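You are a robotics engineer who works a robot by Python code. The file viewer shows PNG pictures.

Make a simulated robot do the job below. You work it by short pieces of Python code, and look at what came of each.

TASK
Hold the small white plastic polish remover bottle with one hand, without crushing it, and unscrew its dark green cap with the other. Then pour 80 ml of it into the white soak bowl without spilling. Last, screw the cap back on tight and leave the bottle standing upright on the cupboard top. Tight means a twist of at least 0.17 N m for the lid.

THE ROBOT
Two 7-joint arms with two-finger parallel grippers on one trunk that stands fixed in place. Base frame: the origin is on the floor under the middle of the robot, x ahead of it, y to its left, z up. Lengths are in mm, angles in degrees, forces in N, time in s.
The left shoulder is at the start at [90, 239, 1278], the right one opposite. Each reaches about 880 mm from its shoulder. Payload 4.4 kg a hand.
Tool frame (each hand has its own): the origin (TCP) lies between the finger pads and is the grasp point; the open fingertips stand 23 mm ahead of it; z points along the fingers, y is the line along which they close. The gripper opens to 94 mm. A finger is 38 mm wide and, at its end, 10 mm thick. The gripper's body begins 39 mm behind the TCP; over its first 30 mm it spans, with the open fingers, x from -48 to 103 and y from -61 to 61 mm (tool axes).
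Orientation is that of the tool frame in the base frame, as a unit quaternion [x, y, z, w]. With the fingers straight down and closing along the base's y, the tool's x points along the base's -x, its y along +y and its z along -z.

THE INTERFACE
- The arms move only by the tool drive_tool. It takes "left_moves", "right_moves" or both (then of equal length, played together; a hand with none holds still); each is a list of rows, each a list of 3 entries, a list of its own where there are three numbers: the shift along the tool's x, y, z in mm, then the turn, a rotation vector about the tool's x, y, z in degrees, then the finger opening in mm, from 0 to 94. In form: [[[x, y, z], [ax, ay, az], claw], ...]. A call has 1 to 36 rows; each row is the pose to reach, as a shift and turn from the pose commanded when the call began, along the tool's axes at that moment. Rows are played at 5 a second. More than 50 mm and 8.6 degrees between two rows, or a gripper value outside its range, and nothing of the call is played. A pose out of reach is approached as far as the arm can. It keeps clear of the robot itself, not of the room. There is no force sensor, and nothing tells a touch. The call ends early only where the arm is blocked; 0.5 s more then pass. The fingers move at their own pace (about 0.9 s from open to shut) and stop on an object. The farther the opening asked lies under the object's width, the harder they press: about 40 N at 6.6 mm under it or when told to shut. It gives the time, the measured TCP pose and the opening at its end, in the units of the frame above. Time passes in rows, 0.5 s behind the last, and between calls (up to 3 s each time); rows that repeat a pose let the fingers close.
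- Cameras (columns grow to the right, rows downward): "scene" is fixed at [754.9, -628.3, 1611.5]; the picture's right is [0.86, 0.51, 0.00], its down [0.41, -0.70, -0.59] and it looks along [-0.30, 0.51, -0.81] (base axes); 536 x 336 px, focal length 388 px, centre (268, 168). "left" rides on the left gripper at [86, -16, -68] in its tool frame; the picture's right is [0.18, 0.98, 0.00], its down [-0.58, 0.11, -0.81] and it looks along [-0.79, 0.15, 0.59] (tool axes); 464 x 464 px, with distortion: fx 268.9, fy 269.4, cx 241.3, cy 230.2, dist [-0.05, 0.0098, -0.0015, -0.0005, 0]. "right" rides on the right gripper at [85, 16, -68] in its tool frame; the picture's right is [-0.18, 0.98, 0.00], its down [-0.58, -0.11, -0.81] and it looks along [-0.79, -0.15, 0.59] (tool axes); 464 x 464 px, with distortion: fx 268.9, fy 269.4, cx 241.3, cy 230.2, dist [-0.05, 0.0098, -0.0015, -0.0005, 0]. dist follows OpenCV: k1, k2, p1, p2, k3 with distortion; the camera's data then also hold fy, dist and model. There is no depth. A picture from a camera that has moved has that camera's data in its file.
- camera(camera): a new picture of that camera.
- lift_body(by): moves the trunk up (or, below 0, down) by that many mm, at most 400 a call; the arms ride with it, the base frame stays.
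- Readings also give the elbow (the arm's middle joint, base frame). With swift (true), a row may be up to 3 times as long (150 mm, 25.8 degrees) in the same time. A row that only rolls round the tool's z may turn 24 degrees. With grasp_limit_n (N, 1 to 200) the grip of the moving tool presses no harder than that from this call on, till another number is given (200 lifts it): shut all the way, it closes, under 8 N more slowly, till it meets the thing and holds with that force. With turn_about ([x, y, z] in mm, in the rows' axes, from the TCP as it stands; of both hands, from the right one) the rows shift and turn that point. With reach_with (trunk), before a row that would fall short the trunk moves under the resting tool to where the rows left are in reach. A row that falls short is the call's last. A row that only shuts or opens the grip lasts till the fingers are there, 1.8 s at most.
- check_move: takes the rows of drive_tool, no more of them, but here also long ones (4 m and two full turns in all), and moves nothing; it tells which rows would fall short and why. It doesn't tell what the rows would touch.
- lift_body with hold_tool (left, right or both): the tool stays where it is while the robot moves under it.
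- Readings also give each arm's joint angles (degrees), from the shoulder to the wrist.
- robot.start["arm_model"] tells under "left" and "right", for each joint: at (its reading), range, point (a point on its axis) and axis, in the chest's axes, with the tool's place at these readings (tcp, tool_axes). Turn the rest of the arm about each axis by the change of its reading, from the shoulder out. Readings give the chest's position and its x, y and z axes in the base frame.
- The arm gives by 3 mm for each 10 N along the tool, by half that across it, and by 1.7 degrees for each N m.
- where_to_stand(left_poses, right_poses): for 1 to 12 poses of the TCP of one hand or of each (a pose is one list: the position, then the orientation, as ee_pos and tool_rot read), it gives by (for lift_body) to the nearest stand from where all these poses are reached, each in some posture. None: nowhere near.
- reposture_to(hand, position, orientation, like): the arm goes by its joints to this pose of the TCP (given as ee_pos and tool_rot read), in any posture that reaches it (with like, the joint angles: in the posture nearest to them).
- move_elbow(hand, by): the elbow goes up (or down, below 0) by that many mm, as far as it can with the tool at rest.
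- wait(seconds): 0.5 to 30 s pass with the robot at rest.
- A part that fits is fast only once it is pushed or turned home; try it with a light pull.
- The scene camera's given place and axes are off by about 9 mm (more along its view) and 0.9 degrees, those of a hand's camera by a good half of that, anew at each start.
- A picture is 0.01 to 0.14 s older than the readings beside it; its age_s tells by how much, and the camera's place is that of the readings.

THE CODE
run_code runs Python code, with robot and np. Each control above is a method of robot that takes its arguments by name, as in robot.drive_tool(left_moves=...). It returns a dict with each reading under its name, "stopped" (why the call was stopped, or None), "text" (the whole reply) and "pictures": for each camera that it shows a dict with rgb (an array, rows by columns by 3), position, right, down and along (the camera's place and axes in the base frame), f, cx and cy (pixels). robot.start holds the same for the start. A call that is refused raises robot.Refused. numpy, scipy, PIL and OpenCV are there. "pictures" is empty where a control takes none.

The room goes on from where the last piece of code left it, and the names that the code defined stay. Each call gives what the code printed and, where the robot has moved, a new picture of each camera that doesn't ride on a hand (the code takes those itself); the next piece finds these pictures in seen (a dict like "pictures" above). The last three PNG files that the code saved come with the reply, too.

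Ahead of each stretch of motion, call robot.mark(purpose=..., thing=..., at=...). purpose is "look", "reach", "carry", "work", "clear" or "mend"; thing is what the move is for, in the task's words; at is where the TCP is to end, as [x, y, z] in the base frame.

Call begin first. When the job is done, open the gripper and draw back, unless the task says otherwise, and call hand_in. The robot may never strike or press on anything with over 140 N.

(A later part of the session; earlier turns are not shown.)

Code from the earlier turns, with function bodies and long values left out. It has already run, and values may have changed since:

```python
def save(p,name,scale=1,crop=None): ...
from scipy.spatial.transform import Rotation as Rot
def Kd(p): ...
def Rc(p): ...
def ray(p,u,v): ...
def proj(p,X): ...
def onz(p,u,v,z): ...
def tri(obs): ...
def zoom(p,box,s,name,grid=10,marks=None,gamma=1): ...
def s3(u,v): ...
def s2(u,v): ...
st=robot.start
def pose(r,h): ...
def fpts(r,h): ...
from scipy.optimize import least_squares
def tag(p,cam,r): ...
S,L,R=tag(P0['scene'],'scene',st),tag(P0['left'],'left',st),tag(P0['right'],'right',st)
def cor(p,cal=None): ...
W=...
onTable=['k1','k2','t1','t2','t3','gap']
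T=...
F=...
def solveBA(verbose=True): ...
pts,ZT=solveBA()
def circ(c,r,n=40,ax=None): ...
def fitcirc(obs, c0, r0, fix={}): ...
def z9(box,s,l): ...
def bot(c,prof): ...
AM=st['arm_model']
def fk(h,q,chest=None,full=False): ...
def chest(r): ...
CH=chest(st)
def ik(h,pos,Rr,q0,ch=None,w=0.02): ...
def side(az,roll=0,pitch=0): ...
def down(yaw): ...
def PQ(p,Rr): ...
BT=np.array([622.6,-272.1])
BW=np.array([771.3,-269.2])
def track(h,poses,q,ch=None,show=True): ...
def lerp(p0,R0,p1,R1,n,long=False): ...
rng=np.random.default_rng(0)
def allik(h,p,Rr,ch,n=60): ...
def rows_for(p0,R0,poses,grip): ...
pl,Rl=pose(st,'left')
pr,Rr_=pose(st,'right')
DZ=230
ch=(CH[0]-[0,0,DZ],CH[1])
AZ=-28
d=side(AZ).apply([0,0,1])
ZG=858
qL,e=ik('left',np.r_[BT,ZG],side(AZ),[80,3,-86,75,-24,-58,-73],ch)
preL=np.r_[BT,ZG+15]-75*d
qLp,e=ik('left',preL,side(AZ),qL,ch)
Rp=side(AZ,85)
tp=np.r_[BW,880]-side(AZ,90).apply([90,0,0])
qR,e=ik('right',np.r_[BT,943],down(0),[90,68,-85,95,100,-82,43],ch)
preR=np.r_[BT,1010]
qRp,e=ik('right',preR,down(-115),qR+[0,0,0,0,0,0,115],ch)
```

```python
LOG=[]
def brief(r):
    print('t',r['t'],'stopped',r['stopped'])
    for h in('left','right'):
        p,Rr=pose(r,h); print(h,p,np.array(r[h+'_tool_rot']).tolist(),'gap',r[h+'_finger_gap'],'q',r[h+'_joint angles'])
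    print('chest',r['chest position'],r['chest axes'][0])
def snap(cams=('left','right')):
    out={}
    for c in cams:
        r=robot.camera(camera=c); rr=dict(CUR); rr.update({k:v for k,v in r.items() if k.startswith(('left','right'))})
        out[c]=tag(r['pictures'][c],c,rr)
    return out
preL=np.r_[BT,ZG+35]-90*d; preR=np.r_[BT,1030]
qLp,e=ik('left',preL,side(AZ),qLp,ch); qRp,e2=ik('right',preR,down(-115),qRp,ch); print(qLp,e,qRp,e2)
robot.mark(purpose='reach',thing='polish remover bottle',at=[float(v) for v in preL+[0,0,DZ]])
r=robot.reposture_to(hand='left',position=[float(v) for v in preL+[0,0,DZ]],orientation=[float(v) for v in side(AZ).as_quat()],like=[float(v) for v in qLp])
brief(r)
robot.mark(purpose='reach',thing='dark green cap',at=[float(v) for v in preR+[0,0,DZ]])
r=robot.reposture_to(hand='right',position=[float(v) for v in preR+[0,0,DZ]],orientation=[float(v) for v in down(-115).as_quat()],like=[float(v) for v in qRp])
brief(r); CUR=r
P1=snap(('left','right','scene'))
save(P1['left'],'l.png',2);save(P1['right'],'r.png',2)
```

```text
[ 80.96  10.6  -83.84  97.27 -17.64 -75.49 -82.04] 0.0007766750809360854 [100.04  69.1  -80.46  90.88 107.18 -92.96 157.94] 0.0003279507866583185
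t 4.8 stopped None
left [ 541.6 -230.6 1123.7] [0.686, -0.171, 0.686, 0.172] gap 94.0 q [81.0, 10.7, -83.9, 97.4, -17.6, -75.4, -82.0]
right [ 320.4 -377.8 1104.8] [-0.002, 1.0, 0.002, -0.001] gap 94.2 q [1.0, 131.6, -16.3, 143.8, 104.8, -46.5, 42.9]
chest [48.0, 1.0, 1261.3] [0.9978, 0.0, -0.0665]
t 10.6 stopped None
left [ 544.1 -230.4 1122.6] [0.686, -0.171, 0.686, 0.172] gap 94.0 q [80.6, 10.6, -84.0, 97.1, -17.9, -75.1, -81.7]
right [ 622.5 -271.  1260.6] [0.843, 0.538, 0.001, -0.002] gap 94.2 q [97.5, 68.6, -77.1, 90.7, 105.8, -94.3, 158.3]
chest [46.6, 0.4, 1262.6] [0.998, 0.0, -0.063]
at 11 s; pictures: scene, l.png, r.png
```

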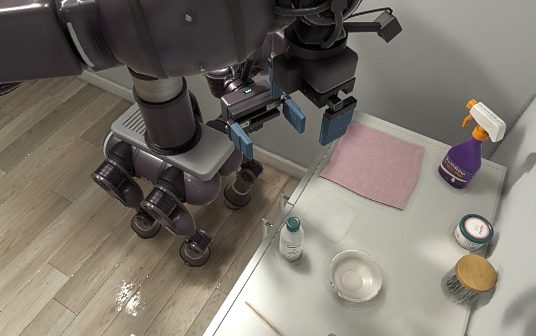

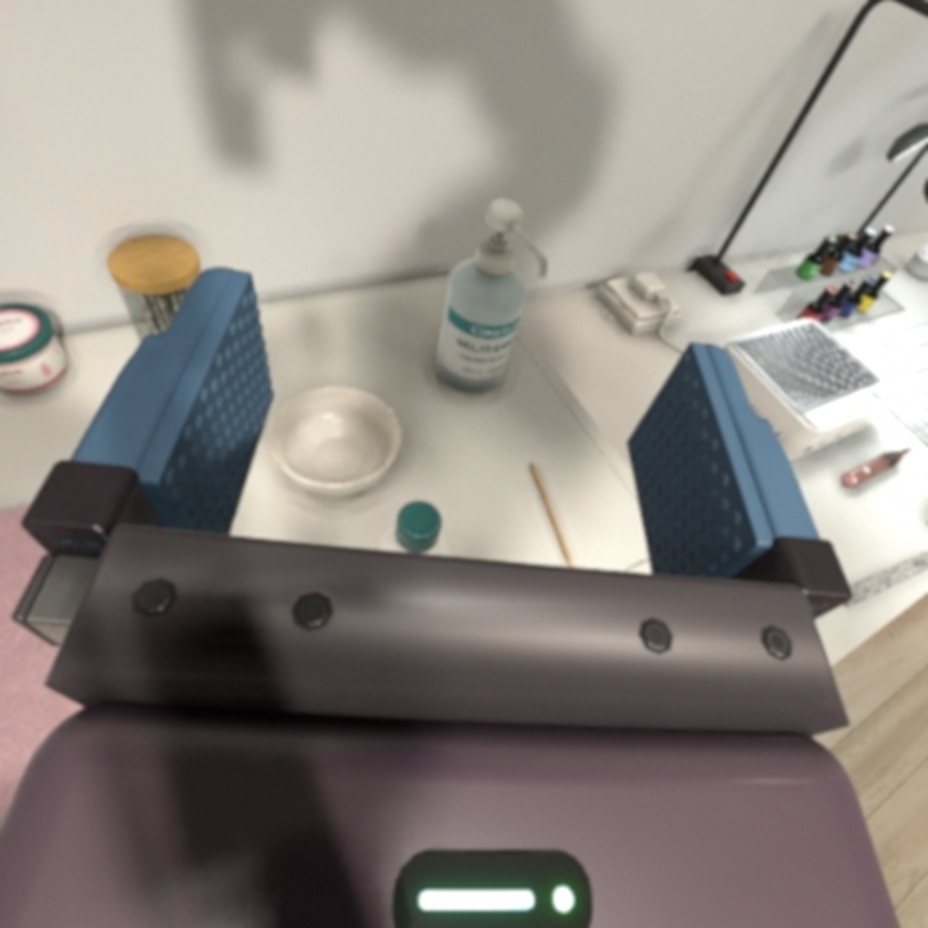

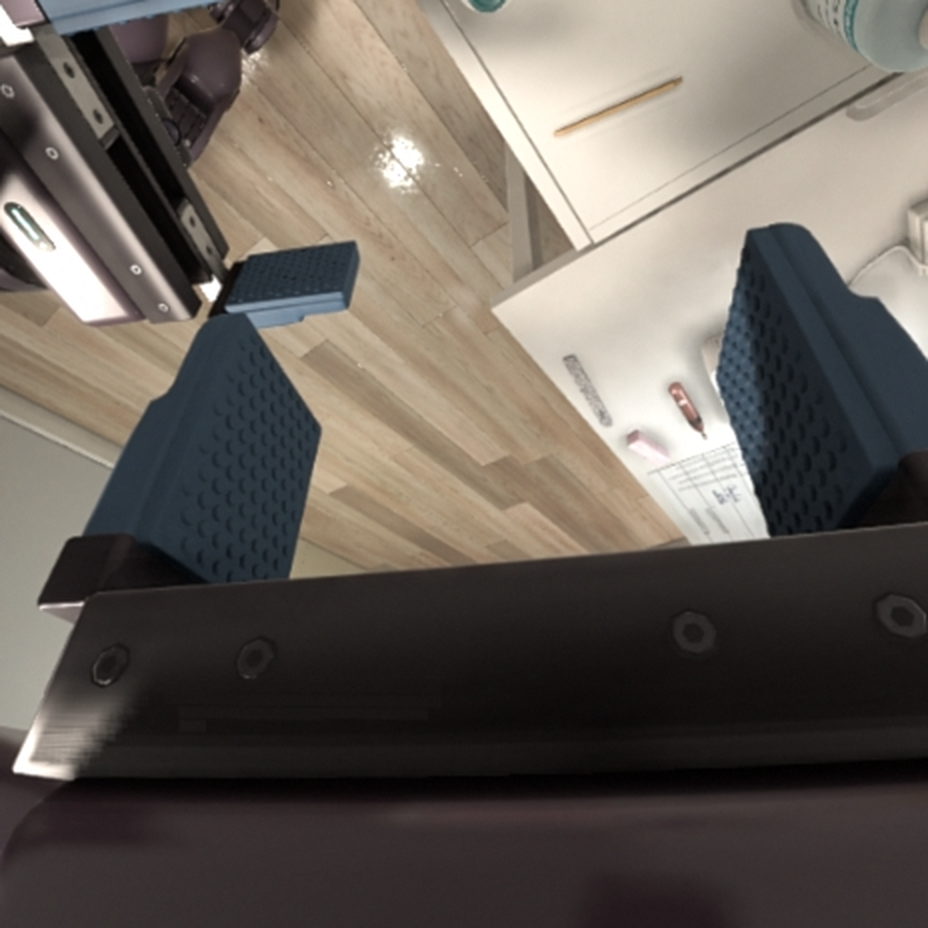

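```python
S1,L1,R1=P1['scene'],P1['left'],P1['right']
def toolpts(r,h,P): 
    p,Rr=pose(r,h); return p+Rr.apply(P)
box=[[x,y,z] for x in(-48,103) for y in(-61,61) for z in(-39,-69)]
m=np.vstack([proj(cor(S1),fpts(CUR,'left')),proj(cor(S1),fpts(CUR,'right')),proj(cor(S1),toolpts(CUR,'right',[[85,16,-68]])),proj(cor(S1),toolpts(CUR,'left',[[86,-16,-68]]))])
zoom(S1,(200,0,420,170),7,'s.png',marks=m,gamma=.55)
zoom(L1,(120,170,300,295),8,'l.png',marks=proj(cor(L1),[pts['cap'],pts['stick']]))
zoom(R1,(0,0,360,180),4,'r.png',marks=proj(cor(R1),np.vstack([[pts['cap'],pts['stick']],fpts(CUR,'left')])),gamma=.7)
print(m[-2:])
```

```text
[[374.4   38.81]
 [255.73  63.29]]
at 11 s; pictures: s.png, l.png, r.png
```

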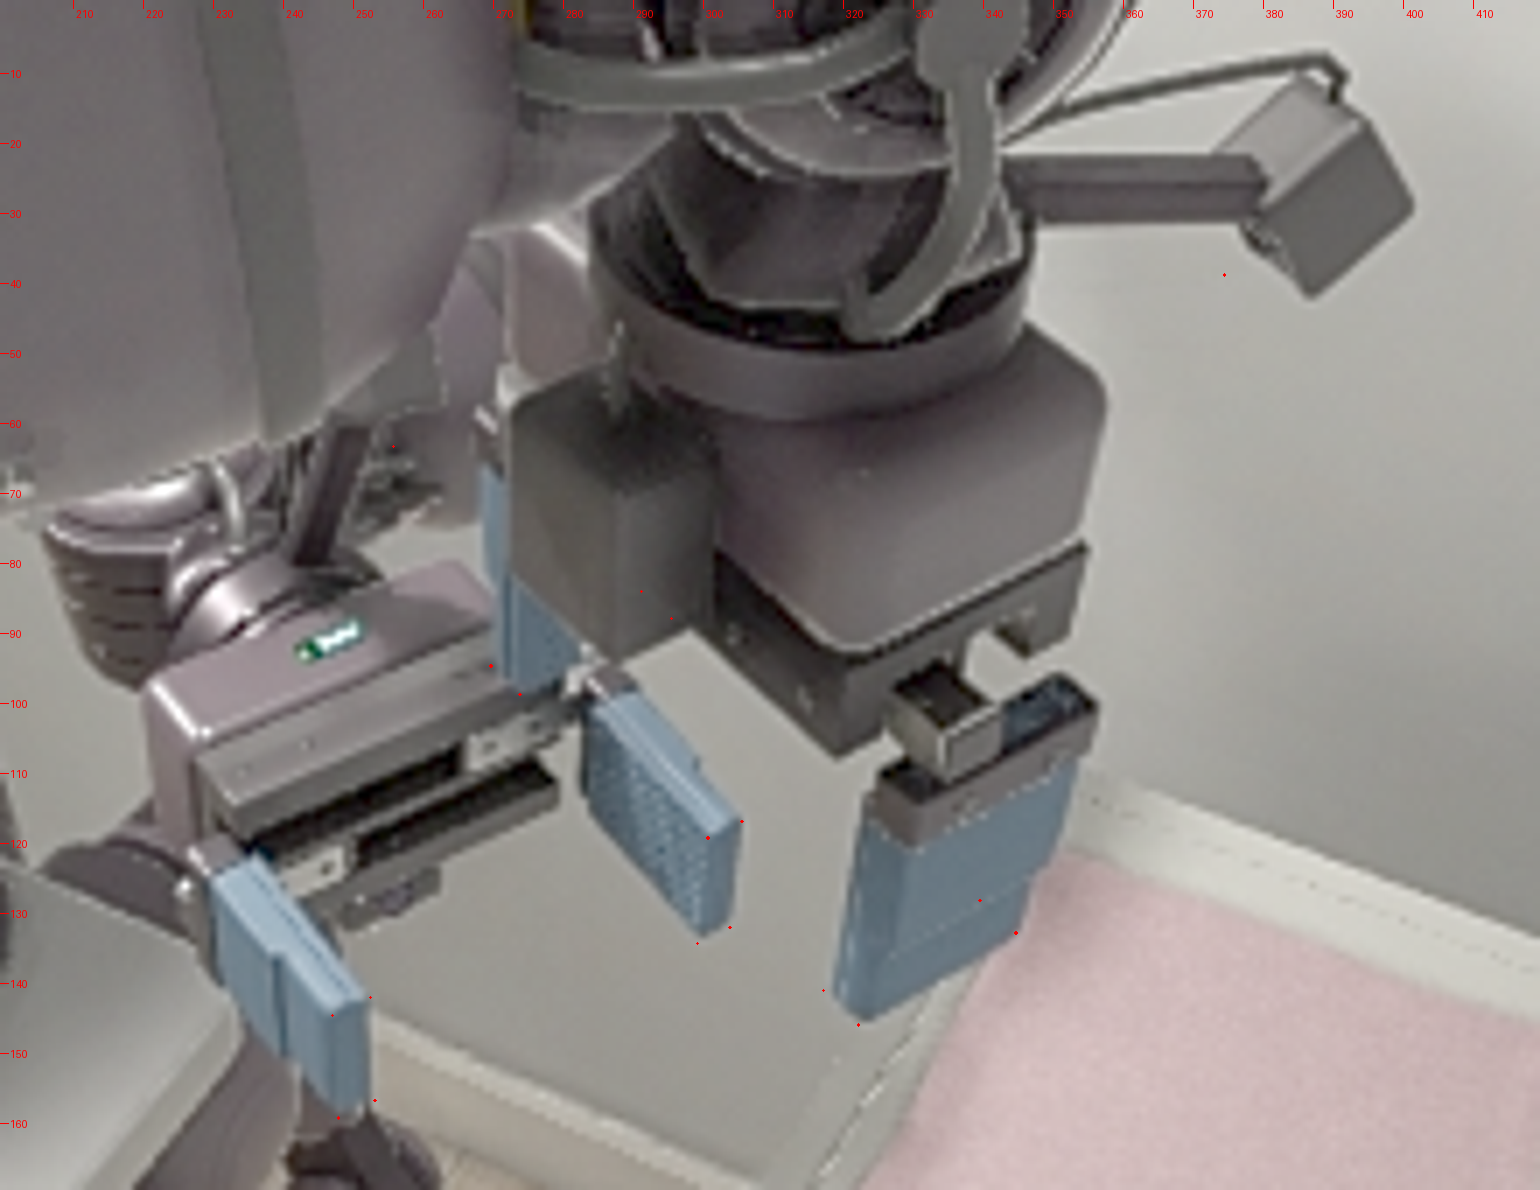

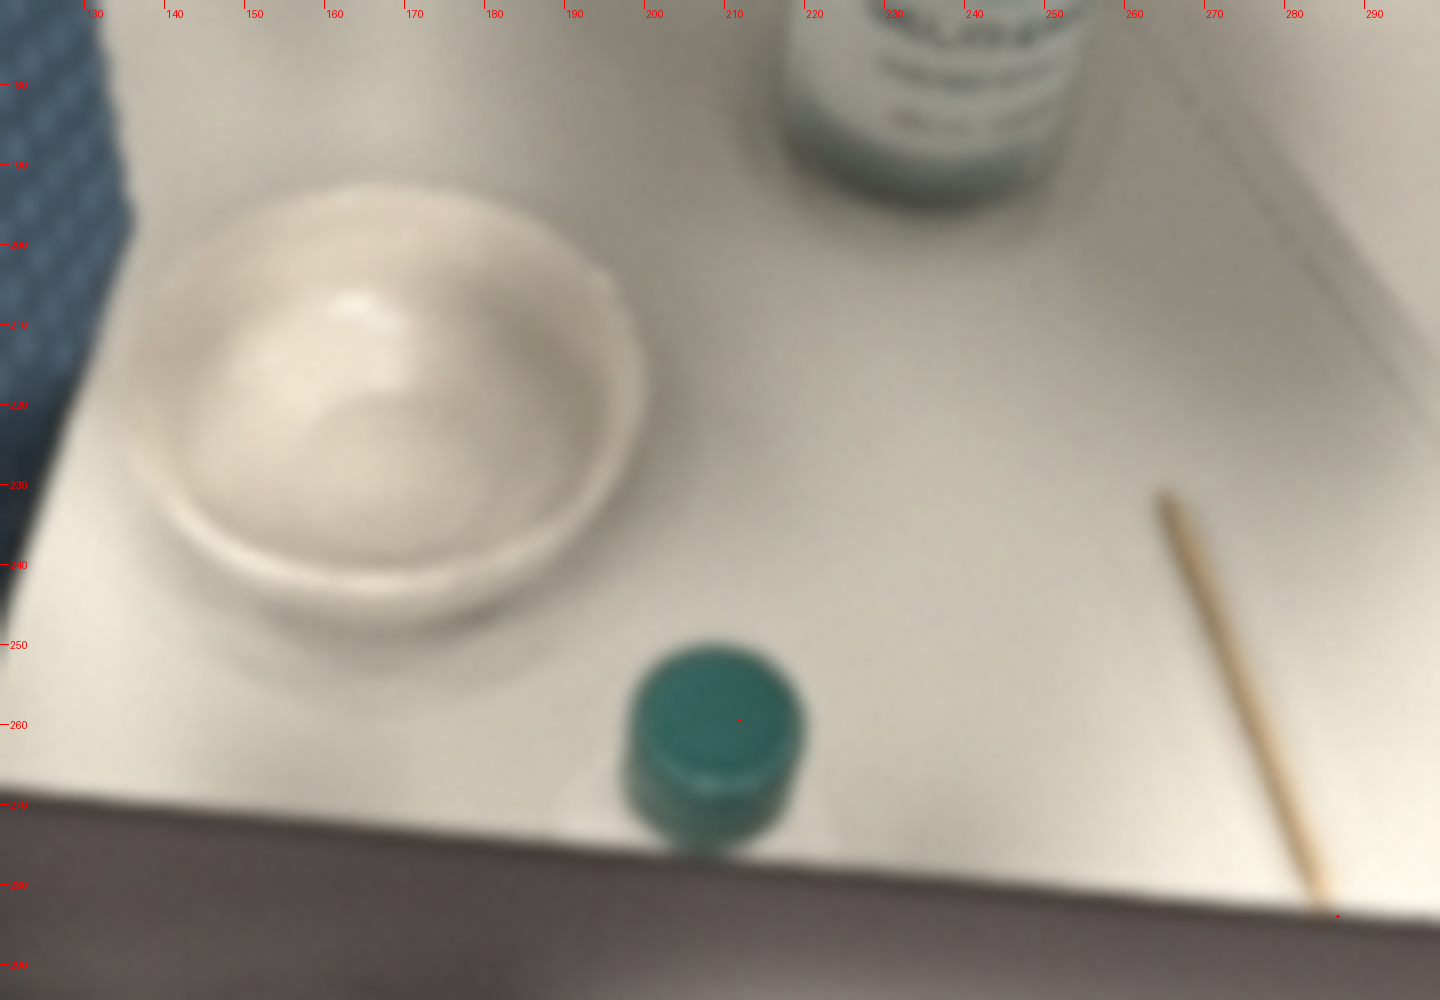

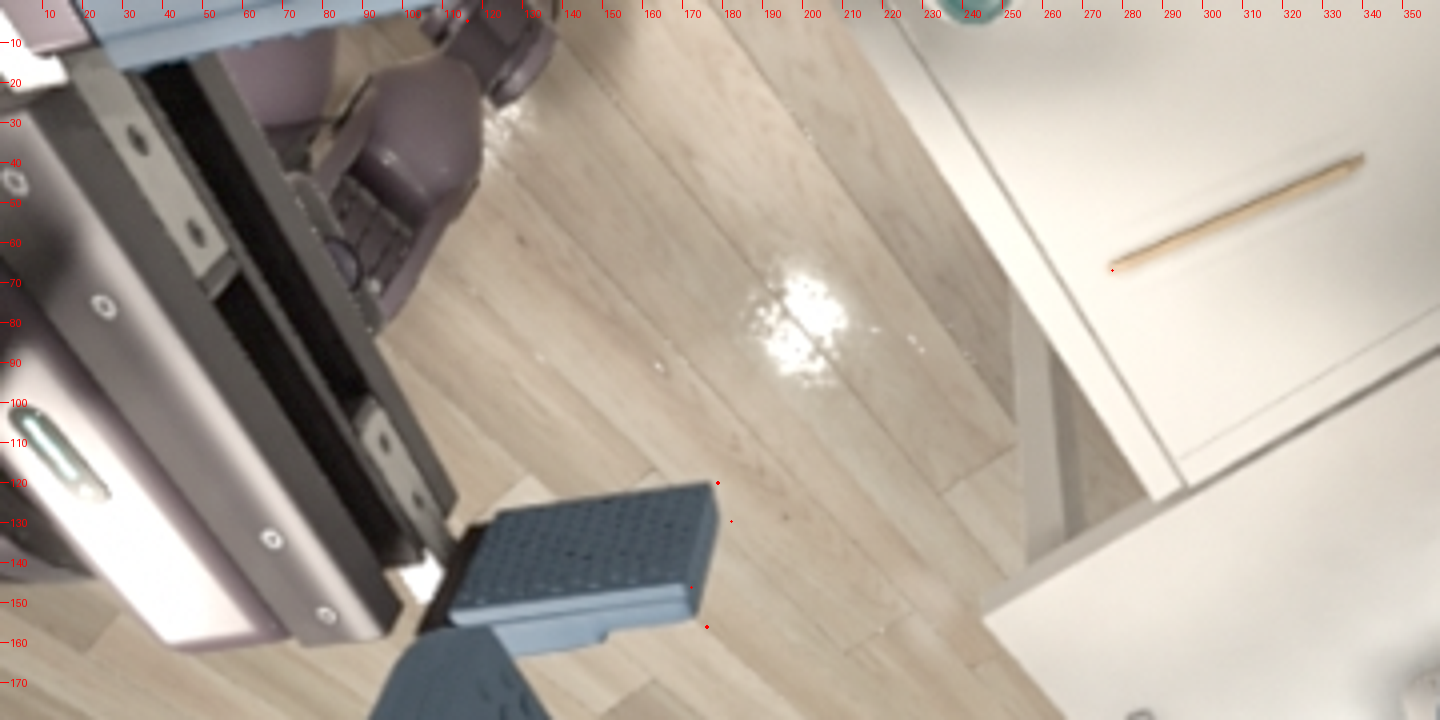

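```python
W['cap'].append((L1,209.1,259.0))
W['stick'].append((R1,277.3,66.2))
W['stick2']=[(R,245.5,220),(L1,264.8,230.8),(R1,340.5,38.8)]
W['k3']=[(R,182.3,183),(R1,296.5,121.3)]; onTable.append('k3')
W['wood'].append((L1,77,131))
T['scr_o']+=[(R1,'left',-1,2.9,44.7),(R1,'left',1,81.1,153.3)]
T['scr_i']+=[(R1,'left',-1,25.3,76),(R1,'left',1,67.4,134)]
F['tipx-']+=[(R1,'left',1,177.5,120.1),(S1,'left',-1,299.5,133.6)]
F['tipx+']+=[(R1,'left',1,171,145.6)]
pts,ZT=solveBA()
p,Rr=pose(CUR,'right')
for uv in [(387,42.5),(401.5,29),(394,17),(378,29),(385,10),(373,21)]:
    o,w=ray(cor(S1),*uv); o=Rr.inv().apply(o-p); w=Rr.inv().apply(w)
    print(uv,[np.round(o+w*(y-o[1])/w[1]) for y in(2,16,32)])
```

```text
{'scene': array([12.39, -5.07,  1.26,  0.74,  0.36,  0.33]), 'left': array([ 2.07,  0.73, -5.88,  0.46,  0.11, -0.29]), 'right': array([-3.68,  2.02,  8.73, -0.43,  0.33, -0.01])} table 801.0 1.6 cost 34.22484060701345
cap [ 622.2 -270.   935.9] [1.  0.7 1.3]
h1 [ 516.7 -205.2  753.4] [1.  0.7 1.8]
h2 [ 515.2 -112.4  754. ] [1.2 0.8 2.1]
c1 [589.5 -51.  803.1] [1.3 0.9 1.8]
c2 [578.3 164.8 806.2] [1.9 2.1 3.4]
c3 [797.7 175.4 804.8] [2.5 2.1 2.8]
c4 [806.6 -42.6 805.4] [2.  1.3 2.3]
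gap [ 572.8 -158.9  800.6] [1.2 1.1 1.8]
gap2 [ 556.1 -159.1  797.5] [1.2 0.9 2.1]
k1 [571.8 201.7 800.9] [1.6 1.7 1.8]
k2 [1003.8  221.1  800.9] [3.2 2.3 1.8]
stick [ 595.3 -417.3  802. ] [1. 1. 2.]
t1 [ 718.1 -102.1  801. ] [1.6 1.1 1.7]
t2 [621.  -81.6 800.7] [1.7 1.3 1.8]
t3 [ 607.1 -178.9  801.5] [1.5 1.  1.7]
jar [960.7 -38.  850. ] [2.4 1.5 2.2]
wood [ 970.7 -168.2  889. ] [2.1 0.9 1.7]
stick2 [ 706.5 -439.4  804.1] [1.1 1.1 2.1]
k3 [ 575.9 -538.4  801.3] [1.2 1.3 1.6]
scr_o [ 26.3  39.2 -49.2] [0.4 0.4 0.8]
scr_i [ 26.7  21.4 -49.3] [0.5 0.2 0.8]
railc [ 26.2  46.4 -59.4] [0.5 0.5 0.8]
tipx+ [18.3  0.7 21.7] [0.3 0.3 0.5]
tipx- [-18.4   0.7  21.7] [0.3 0.3 0.5]
base+ [ 18.8   0.5 -29.4] [0.8 0.5 0.8]
[('ps', array([ 2.1, -0.8,  0.1,  1.1,  0.5,  0.5])), ('cap left', array([1.6, 0.1])), ('t2 scene', array([ 2.4, -1.6])), ('scr_o right', array([3.7, 0.9])), ('scr_i right', array([2.6, 0.8])), ('tipx- right', array([-0.6, -1.6]))]
(387, 42.5) [array([132.,   2., -35.]), array([112.,  16., -51.]), array([ 90.,  32., -70.])]
(401.5, 29) [array([156.,   2., -46.]), array([134.,  16., -62.]), array([110.,  32., -81.])]
(394, 17) [array([132.,   2., -73.]), array([112.,  16., -87.]), array([  89.,   32., -104.])]
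(378, 29) [array([106.,   2., -66.]), array([ 87.,  16., -81.]), array([ 66.,  32., -98.])]
(385, 10) [array([110.,   2., -90.]), array([  91.,   16., -104.]), array([  70.,   32., -119.])]
(373, 21) [array([ 92.,   2., -82.]), array([ 74.,  16., -96.]), array([  54.,   32., -112.])]
at 11 s; pictures: none, as the robot has not moved
```

```python
robot.mark(purpose='reach',thing='polish remover bottle',at=[544.,-230.,893.])
r=robot.lift_body(by=-DZ); brief(r); CUR=r; CH=chest(r); print(r['trunk travel left (down, up)'])
P2=snap(('left','right','scene'))
save(P2['left'],'l.png',2);save(P2['right'],'r.png',2)
```

```text
t 13.9 stopped the arm was blocked; the commanded pose is now the measured one
left [ 542.8 -230.7  918.1] [0.695, -0.17, 0.678, 0.17] gap 94.0 q [91.4, 10.1, -73.3, 113.2, -31.4, -88.0, -107.2]
right [ 615.9 -286.5  996. ] [0.848, 0.523, -0.076, -0.034] gap 94.2 q [129.0, 92.1, -82.5, 118.6, 111.2, -94.4, 171.8]
chest [181.5, 0.5, 1065.3] [0.8025, -0.0001, -0.5966]
[-74.0, 314.0]
at 14 s; pictures: scene, l.png, r.png
```

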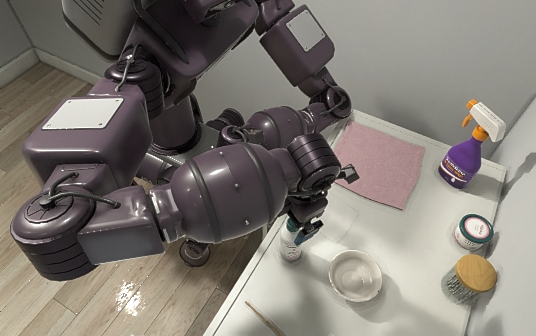

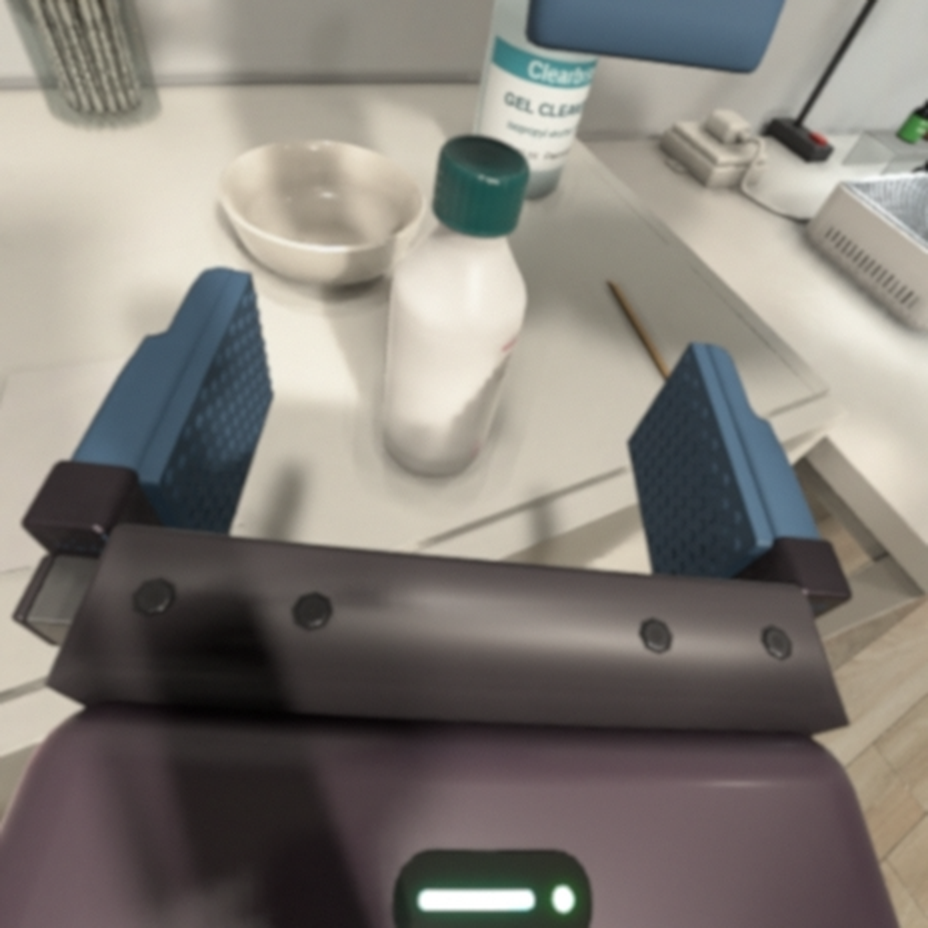

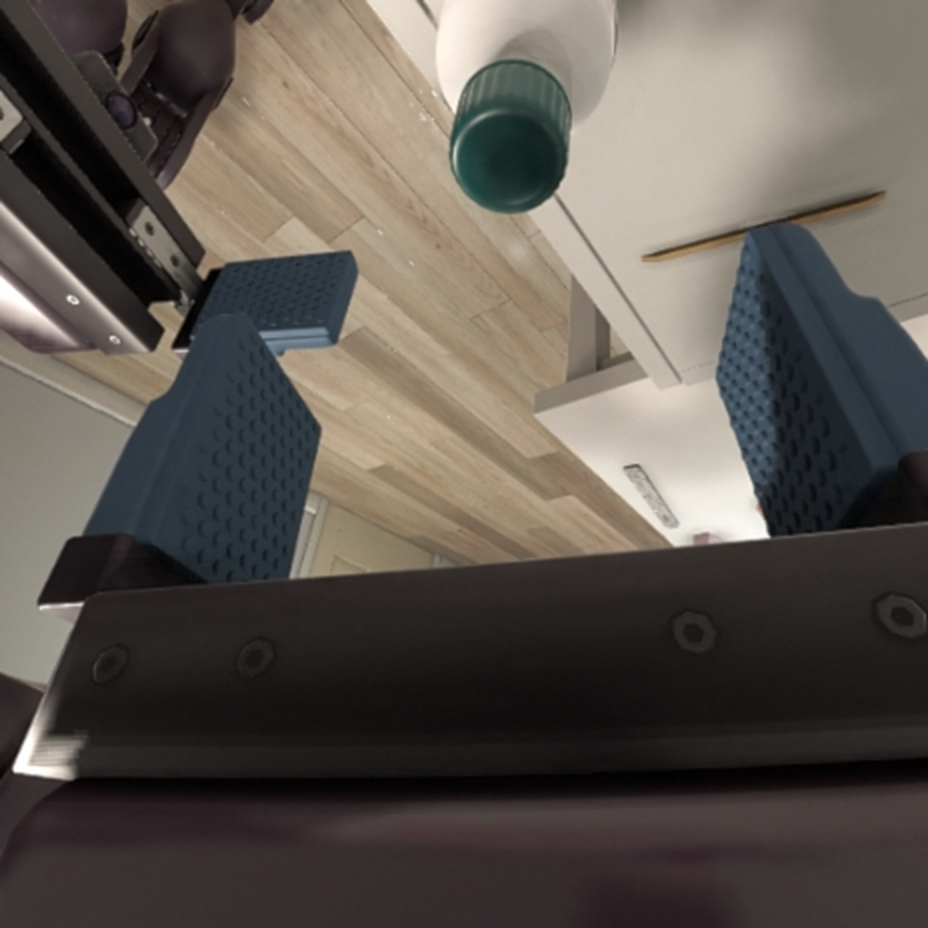

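```python
print(r['text'])
for h in('left','right'):
    p,A,P=fk(h,CUR[h+'_joint angles'],CH,True); print(h,p,'\n',P)
S2,L2,R2=P2['scene'],P2['left'],P2['right']
BT=pts['cap'][:2].copy()
prof=[(801,22),(806,24),(887,24),(900,21),(914,12),(920,13),(936,13)]
B=bot(BT,prof)
zoom(L2,(100,55,280,245),6,'l.png',marks=proj(cor(L2),B))
zoom(R2,(200,0,330,120),9,'r.png',marks=proj(cor(R2),B),gamma=.7)
zoom(S2,(160,60,400,310),5,'s.png',gamma=.6)
```

```text
t: 13.9
left_ee_pos: [542.8, -230.7, 918.1]
left_tool_rot: [0.695, -0.17, 0.678, 0.17]
left_finger_gap: 94.0
left_joint angles: [91.4, 10.1, -73.3, 113.2, -31.4, -88.0, -107.2]
left_elbow: [520.2, 157.6, 830.0]
right_ee_pos: [615.9, -286.5, 996.0]
right_tool_rot: [0.848, 0.523, -0.076, -0.034]
right_finger_gap: 94.2
right_joint angles: [129.0, 92.1, -82.5, 118.6, 111.2, -94.4, 171.8]
right_elbow: [422.1, -549.0, 1160.4]
trunk travel left (down, up): [-74.0, 314.0]
chest position: [181.5, 0.5, 1065.3]
chest axes: [[0.8025, -0.0001, -0.5966], [0.0002, 1.0, 0.0002], [0.5966, -0.0003, 0.8025]]
stopped: the arm was blocked; the commanded pose is now the measured one
the right hand was carried 16.0 mm aside
left [ 543.34 -229.46  916.47] 
 [[ 197.58  171.3  1053.4 ]
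 [ 227.87  238.64 1057.6 ]
 [ 316.42  224.59  989.87]
 [ 519.56  160.42  834.04]
 [ 496.1    48.98  850.41]
 [ 400.24 -153.73  920.74]
 [ 448.84 -179.46  919.27]]
right [ 616.06 -285.48  995.44] 
 [[ 197.52 -170.3  1053.33]
 [ 231.45 -233.78 1070.52]
 [ 279.26 -332.   1096.78]
 [ 418.95 -546.63 1160.69]
 [ 507.74 -473.68 1164.2 ]
 [ 642.85 -281.62 1155.13]
 [ 633.75 -282.91 1100.88]]
at 14 s; pictures: l.png, r.png, s.png
```

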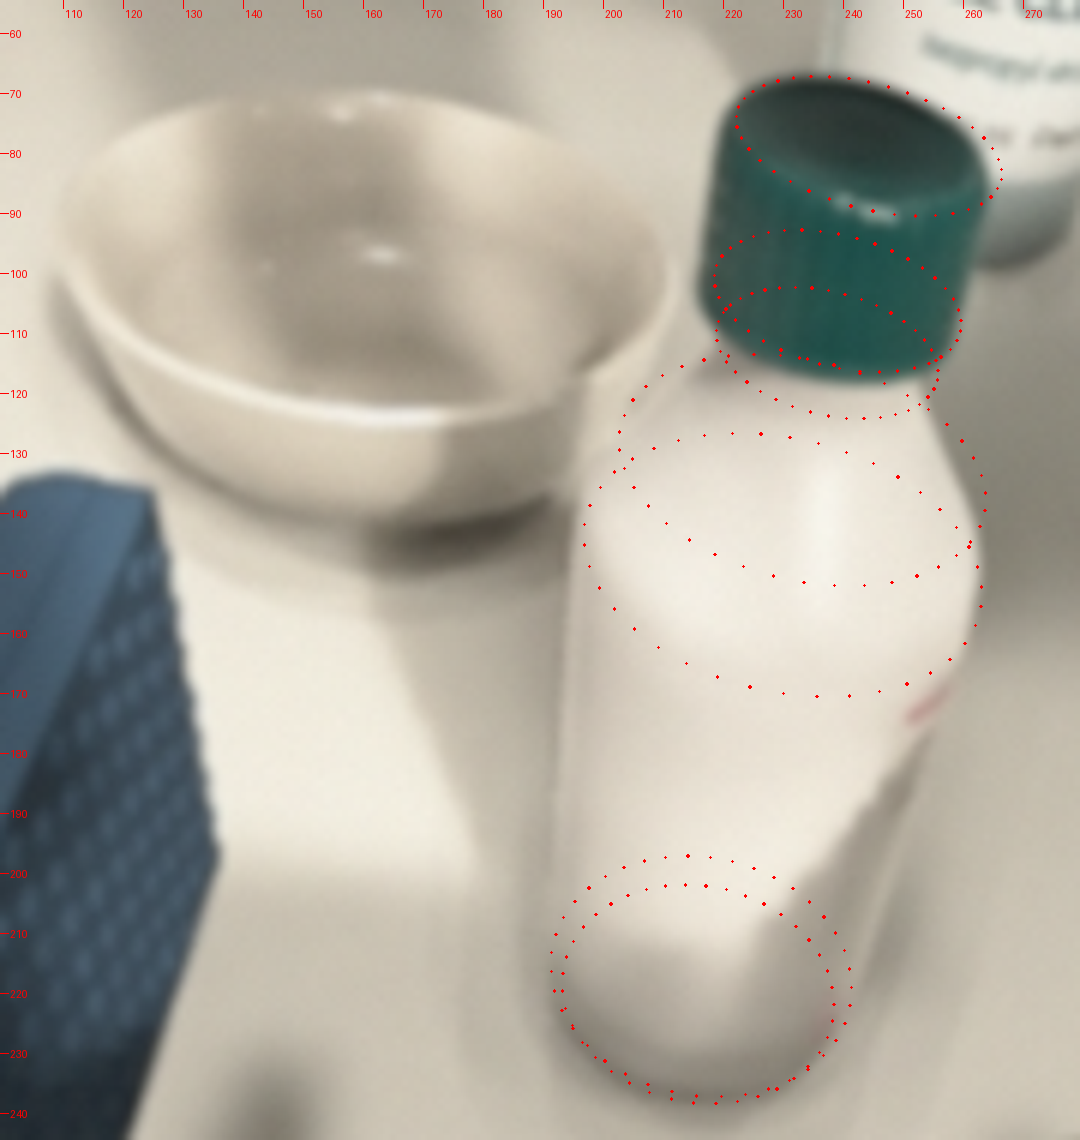

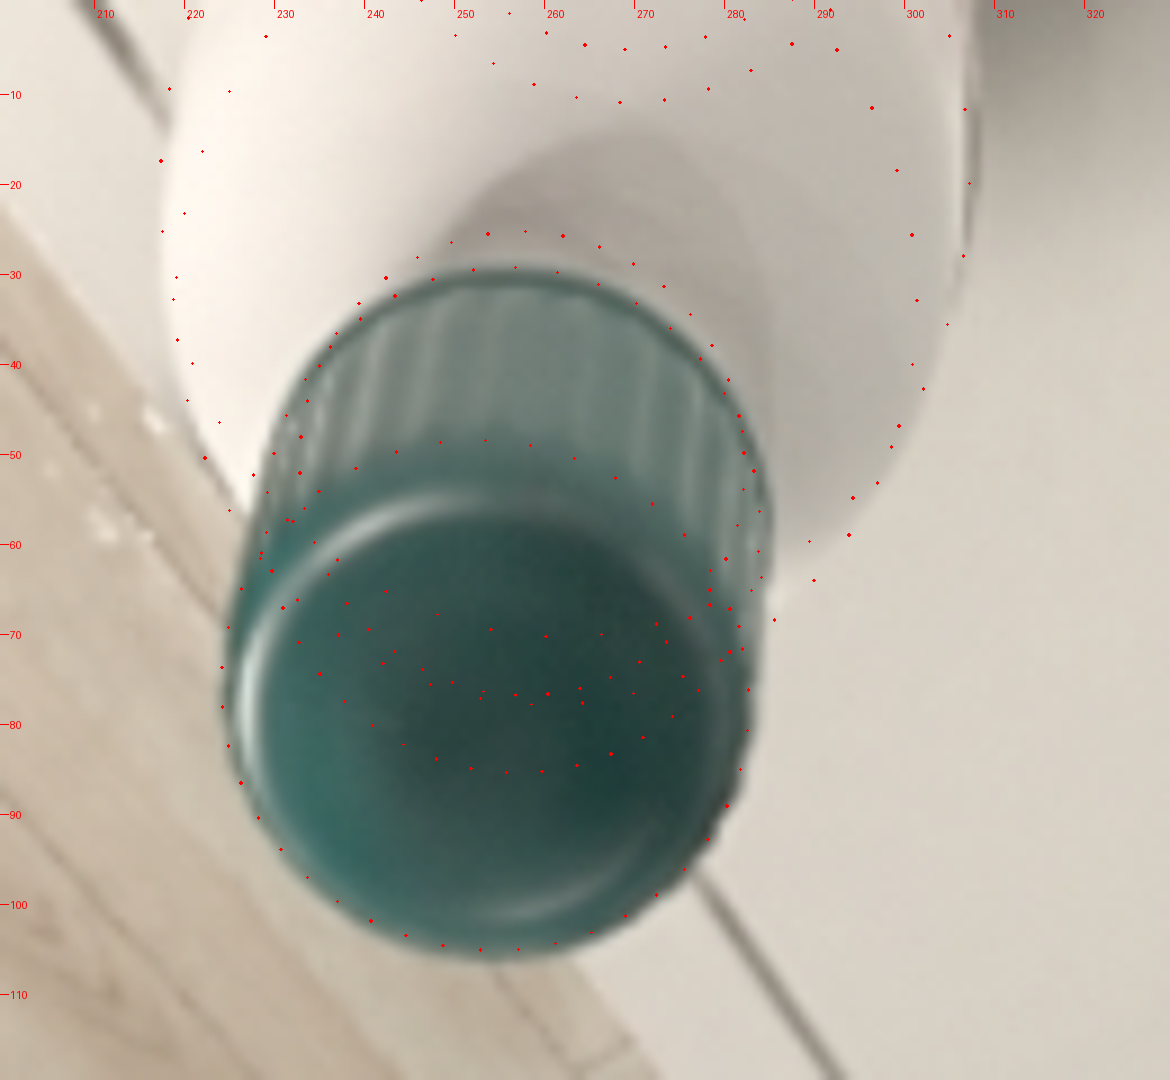

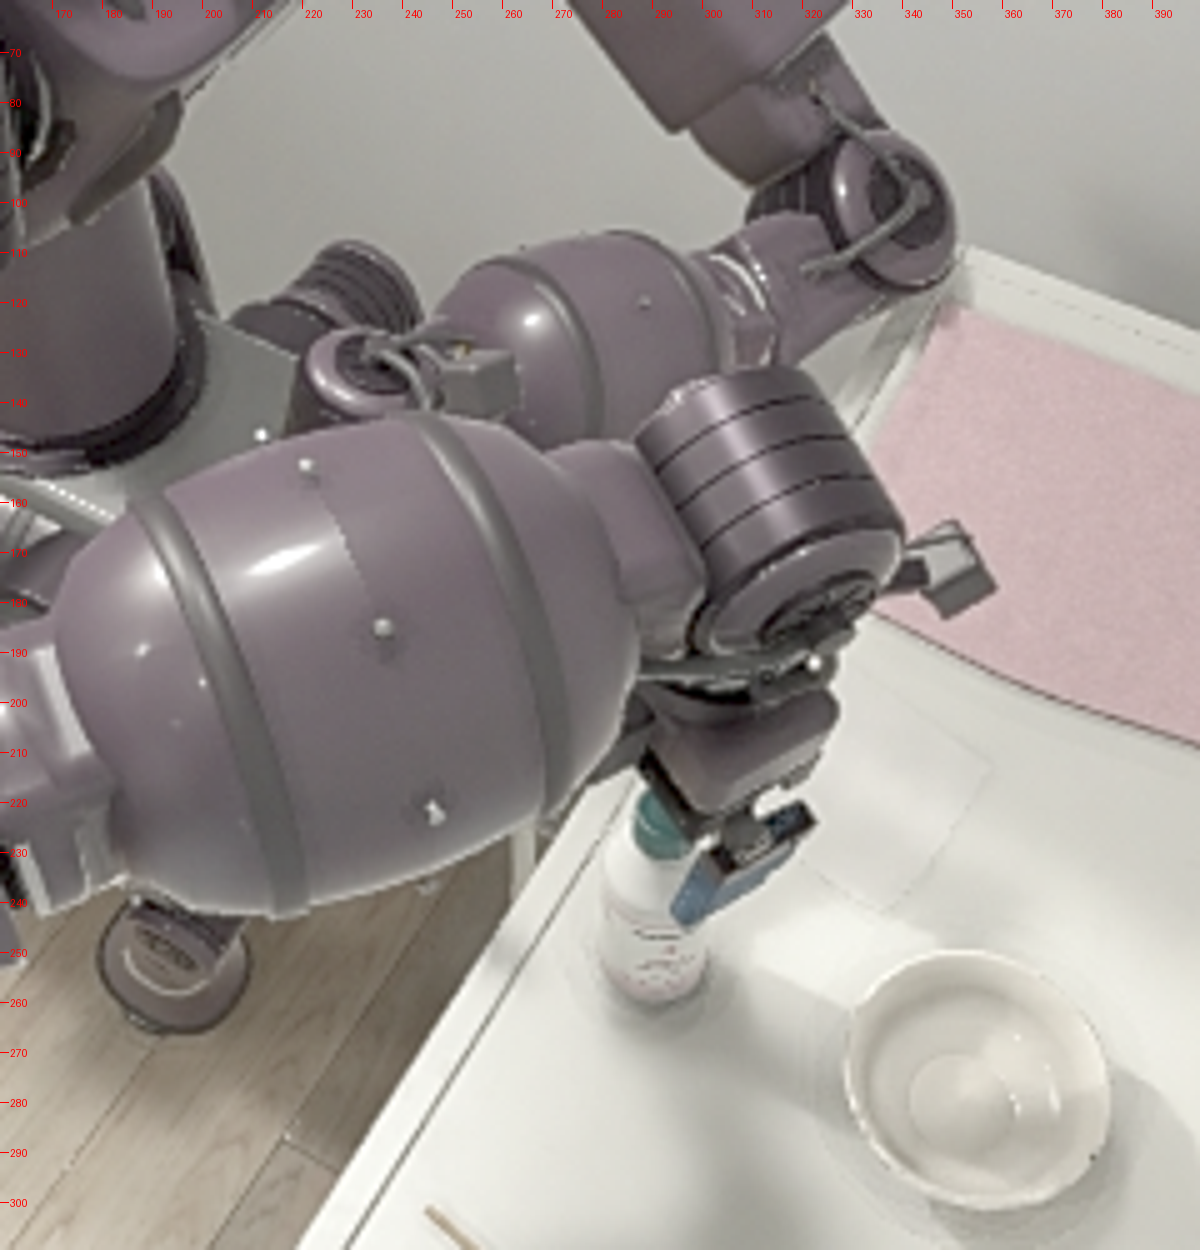

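```python
def selfmotion(h,p,Rr,q0,ch,zs):
    rg=np.array(AM[h]['range']);M=Rr.as_matrix();q=np.clip(np.array(q0,float),rg[:,0]+.01,rg[:,1]-.01);out={}
    for z in zs:
        def res(qq):
            pp,A,P=fk(h,qq,ch,True); return np.concatenate([pp-p,Rot.from_matrix(A@M.T).as_rotvec()*300,[(P[3][2]-z)*.05],.002*(qq-q)])
        s=least_squares(res,q,bounds=(rg[:,0],rg[:,1])); q=s.x; P=fk(h,q,ch,True)[2]
        print('  ',np.round(q),'err',round(np.linalg.norm(s.fun[:6]),1),'elbow',np.round(P[3]),'wrist',np.round(P[5])); out[z]=q
    return out
pl,Rl=pose(CUR,'left')
print('now'); o=selfmotion('left',pl,Rl,CUR['left_joint angles'],CH,[830,900,960,1020,1080,1140])
print('grasp'); selfmotion('left',np.r_[BT,860],side(AZ),o[960],CH,[900,960,1020,1080])
print('pour'); selfmotion('left',np.r_[BW,880]-side(AZ,90).apply([90,0,0]),side(AZ,85),o[1020],CH,[960,1020,1080])
print('right'); selfmotion('right',np.r_[BT,945],down(-100),CUR['right_joint angles'],CH,[1200,1160,1100,1050,1000]);
```

```text
now
   [  91.   10.  -73.  113.  -32.  -88. -108.] err 0.0 elbow [516. 159. 830.] wrist [ 400. -155.  922.]
   [103.  13. -82. 113. -24. -94. -95.] err 0.0 elbow [559. 153. 900.] wrist [ 400. -155.  922.]
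   [113.  13. -89. 113. -17. -98. -85.] err 0.0 elbow [579. 140. 960.] wrist [ 400. -155.  922.]
   [ 123.   13.  -96.  113.   -9. -101.  -74.] err 0.0 elbow [ 586.  121. 1020.] wrist [ 400. -155.  922.]
   [ 133.   11. -103.  113.   -1. -102.  -62.] err 0.0 elbow [ 580.   95. 1080.] wrist [ 400. -155.  922.]
   [ 144.    8. -111.  113.    9. -101.  -50.] err 0.0 elbow [ 559.   63. 1140.] wrist [ 400. -155.  922.]
grasp
   [104.  11. -84.  94. -26. -80. -86.] err 0.0 elbow [556. 142. 900.] wrist [ 479. -194.  860.]
   [114.  11. -94.  94. -18. -84. -75.] err 0.0 elbow [574. 125. 960.] wrist [ 479. -194.  860.]
   [ 124.    9. -104.   94.  -10.  -87.  -63.] err 0.0 elbow [ 578.   98. 1020.] wrist [ 479. -194.  860.]
   [ 135.    5. -115.   94.    1.  -88.  -50.] err 0.0 elbow [ 564.   61. 1080.] wrist [ 479. -194.  860.]
pour
   [ 110.   25.  -84.   80.  -22.  -55. -160.] err 0.0 elbow [591. 215. 960.] wrist [ 671. -114.  880.]
   [ 121.   25.  -99.   80.  -17.  -59. -147.] err 0.0 elbow [ 602.  196. 1020.] wrist [ 671. -114.  880.]
   [ 131.   21. -115.   80.  -11.  -62. -132.] err 0.0 elbow [ 600.  161. 1080.] wrist [ 670. -114.  880.]
right
   [ 151.   90. -116.  124.  103.  -73.  157.] err 0.0 elbow [ 417. -534. 1200.] wrist [ 622. -270. 1107.]
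   [131.  92. -91. 124. 100. -80. 159.] err 0.0 elbow [ 419. -547. 1160.] wrist [ 622. -270. 1107.]
   [102.  89. -57. 124.  97. -91. 161.] err 0.0 elbow [ 425. -555. 1100.] wrist [ 622. -270. 1107.]
   [ 88.  84. -38. 123.  94. -99. 161.] err 0.0 elbow [ 431. -554. 1050.] wrist [ 622. -270. 1107.]
   [  79.   77.  -25.  123.   90. -108.  162.] err 0.0 elbow [ 438. -544. 1000.] wrist [ 622. -270. 1107.]
at 14 s; pictures: none, as the robot has not moved
```

```python
def jaxes(h,q,ch):
    m=AM[h]; Rm=np.eye(3); out=[]
    for i in range(7):
        a=np.array(m['axis'][i]);a=a/np.linalg.norm(a); out.append(ch[1]@Rm@a)
        Rm=Rm@Rot.from_rotvec(a*np.radians(q[i]-m['at'][i])).as_matrix()
    return out
def cyl(c,a,r,hl):
    u=np.cross(a,[0,1,0]);u/=np.linalg.norm(u);v=np.cross(a,u)
    return np.array([c+a*s+r*(u*np.cos(t)+v*np.sin(t)) for s in np.linspace(-hl,hl,15) for t in np.linspace(0,2*np.pi,48,endpoint=False)])
def sd(P):
    dx=556-P[:,0];dz=P[:,2]-799
    return np.min(np.where((dx>0)&(dz>0),np.hypot(dx,dz),np.maximum(dx,dz)))
o=selfmotion('left',pl,Rl,CUR['left_joint angles'],CH,[830,835,840,850,860,880,900])
for z,q in o.items():
    c=fk('left',q,CH,True)[2][3];a=jaxes('left',q,CH)[3]; print(z,np.round(a,2),round(sd(cyl(c,a,42,42)),1))
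q=CUR['left_joint angles'];c=np.array(CUR['left_elbow']);a=jaxes('left',q,CH)[3]
Cc=cyl(c,a,42,42)
zoom(S2,(290,60,380,150),10,'s.png',gamma=.6,marks=proj(cor(S2),np.vstack([Cc[:48],Cc[-48:],[[556,y,799] for y in range(0,220,5)]])))
print(sd(Cc))
```

```text
[  91.   10.  -73.  113.  -32.  -88. -108.] err 0.0 elbow [516. 159. 830.] wrist [ 400. -155.  922.]
   [  92.   10.  -73.  113.  -31.  -88. -107.] err 0.0 elbow [520. 159. 835.] wrist [ 400. -155.  922.]
   [  93.   10.  -74.  113.  -31.  -89. -106.] err 0.0 elbow [524. 159. 840.] wrist [ 400. -155.  922.]
   [  94.   11.  -75.  113.  -30.  -90. -104.] err 0.0 elbow [531. 158. 850.] wrist [ 400. -155.  922.]
   [  96.   11.  -77.  113.  -29.  -91. -103.] err 0.0 elbow [537. 157. 860.] wrist [ 400. -155.  922.]
   [100.  12. -79. 113. -26. -93. -99.] err 0.0 elbow [549. 155. 880.] wrist [ 400. -155.  922.]
   [103.  13. -82. 113. -24. -94. -95.] err 0.0 elbow [559. 153. 900.] wrist [ 400. -155.  922.]
830 [-0.62 -0.   -0.79] 8.7
835 [-0.6   0.01 -0.8 ] 8.6
840 [-0.59  0.02 -0.81] 8.6
850 [-0.56  0.04 -0.83] 7.8
860 [-0.53  0.07 -0.85] 6.4
880 [-0.47  0.11 -0.88] 24.0
900 [-0.41  0.15 -0.9 ] 45.0
6.034563342751784
at 14 s; pictures: s.png
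```

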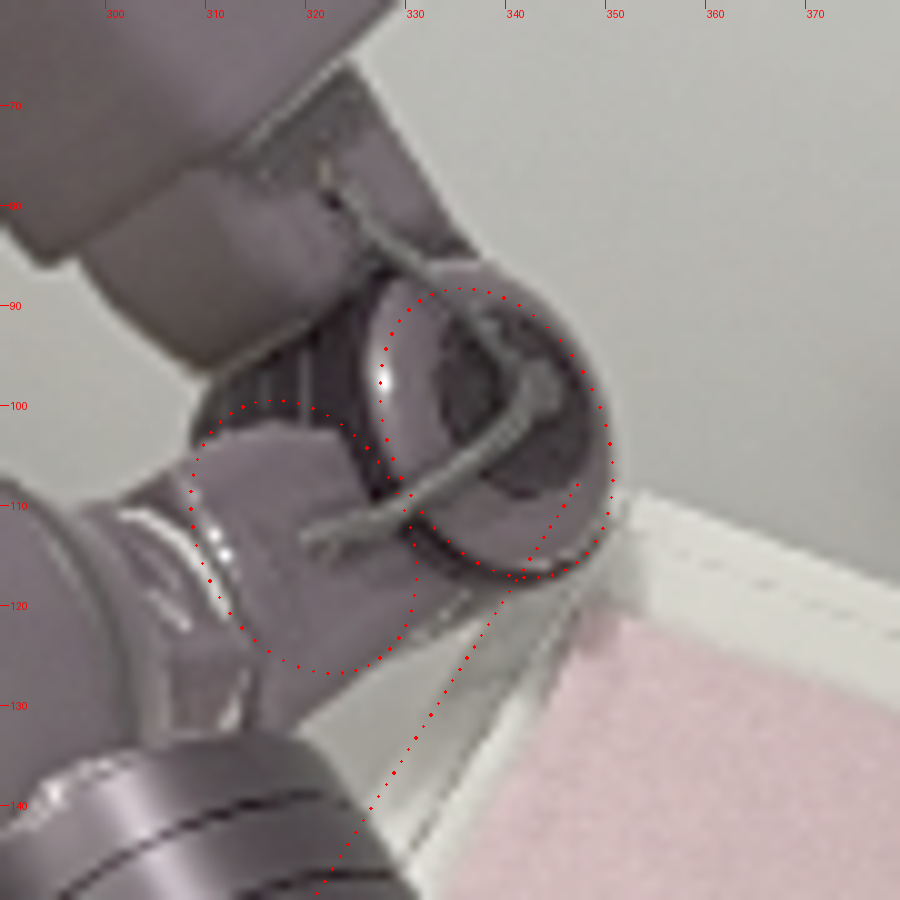

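```python
robot.mark(purpose='mend',thing='left elbow at the cupboard edge',at=[543.,-231.,948.])
r=robot.lift_body(by=30); brief(r); CUR=r; CH=chest(r); print(r['left_elbow'])
q=CUR['left_joint angles'];c=np.array(CUR['left_elbow']);a=jaxes('left',q,CH)[3]
gap=sd(cyl(c,a,46,46)); print('clear',gap)
if r['stopped'] is None and gap>15:
    r=robot.move_elbow(hand='left',by=float(1070-c[2])); brief(r); CUR=r; CH=chest(r); print(r['left_elbow'],r['right_elbow'])
P3=snap(('left','right','scene'))
save(P3['left'],'l.png',2);save(P3['right'],'r.png',2)
```

```text
t 15.2 stopped the arm was blocked; the commanded pose is now the measured one
left [ 542.1 -231.4  917.5] [0.692, -0.172, 0.68, 0.17] gap 94.0 q [91.6, 10.1, -73.5, 113.2, -31.8, -88.0, -107.1]
right [ 614.8 -284.8  995.8] [0.848, 0.523, -0.075, -0.034] gap 94.2 q [128.9, 92.2, -82.4, 118.9, 111.1, -94.2, 171.9]
chest [181.2, 0.4, 1064.9] [0.8017, 0.0002, -0.5977]
[523.4, 156.4, 831.8]
clear -0.0792032830182734
at 15 s; pictures: scene, l.png, r.png
```

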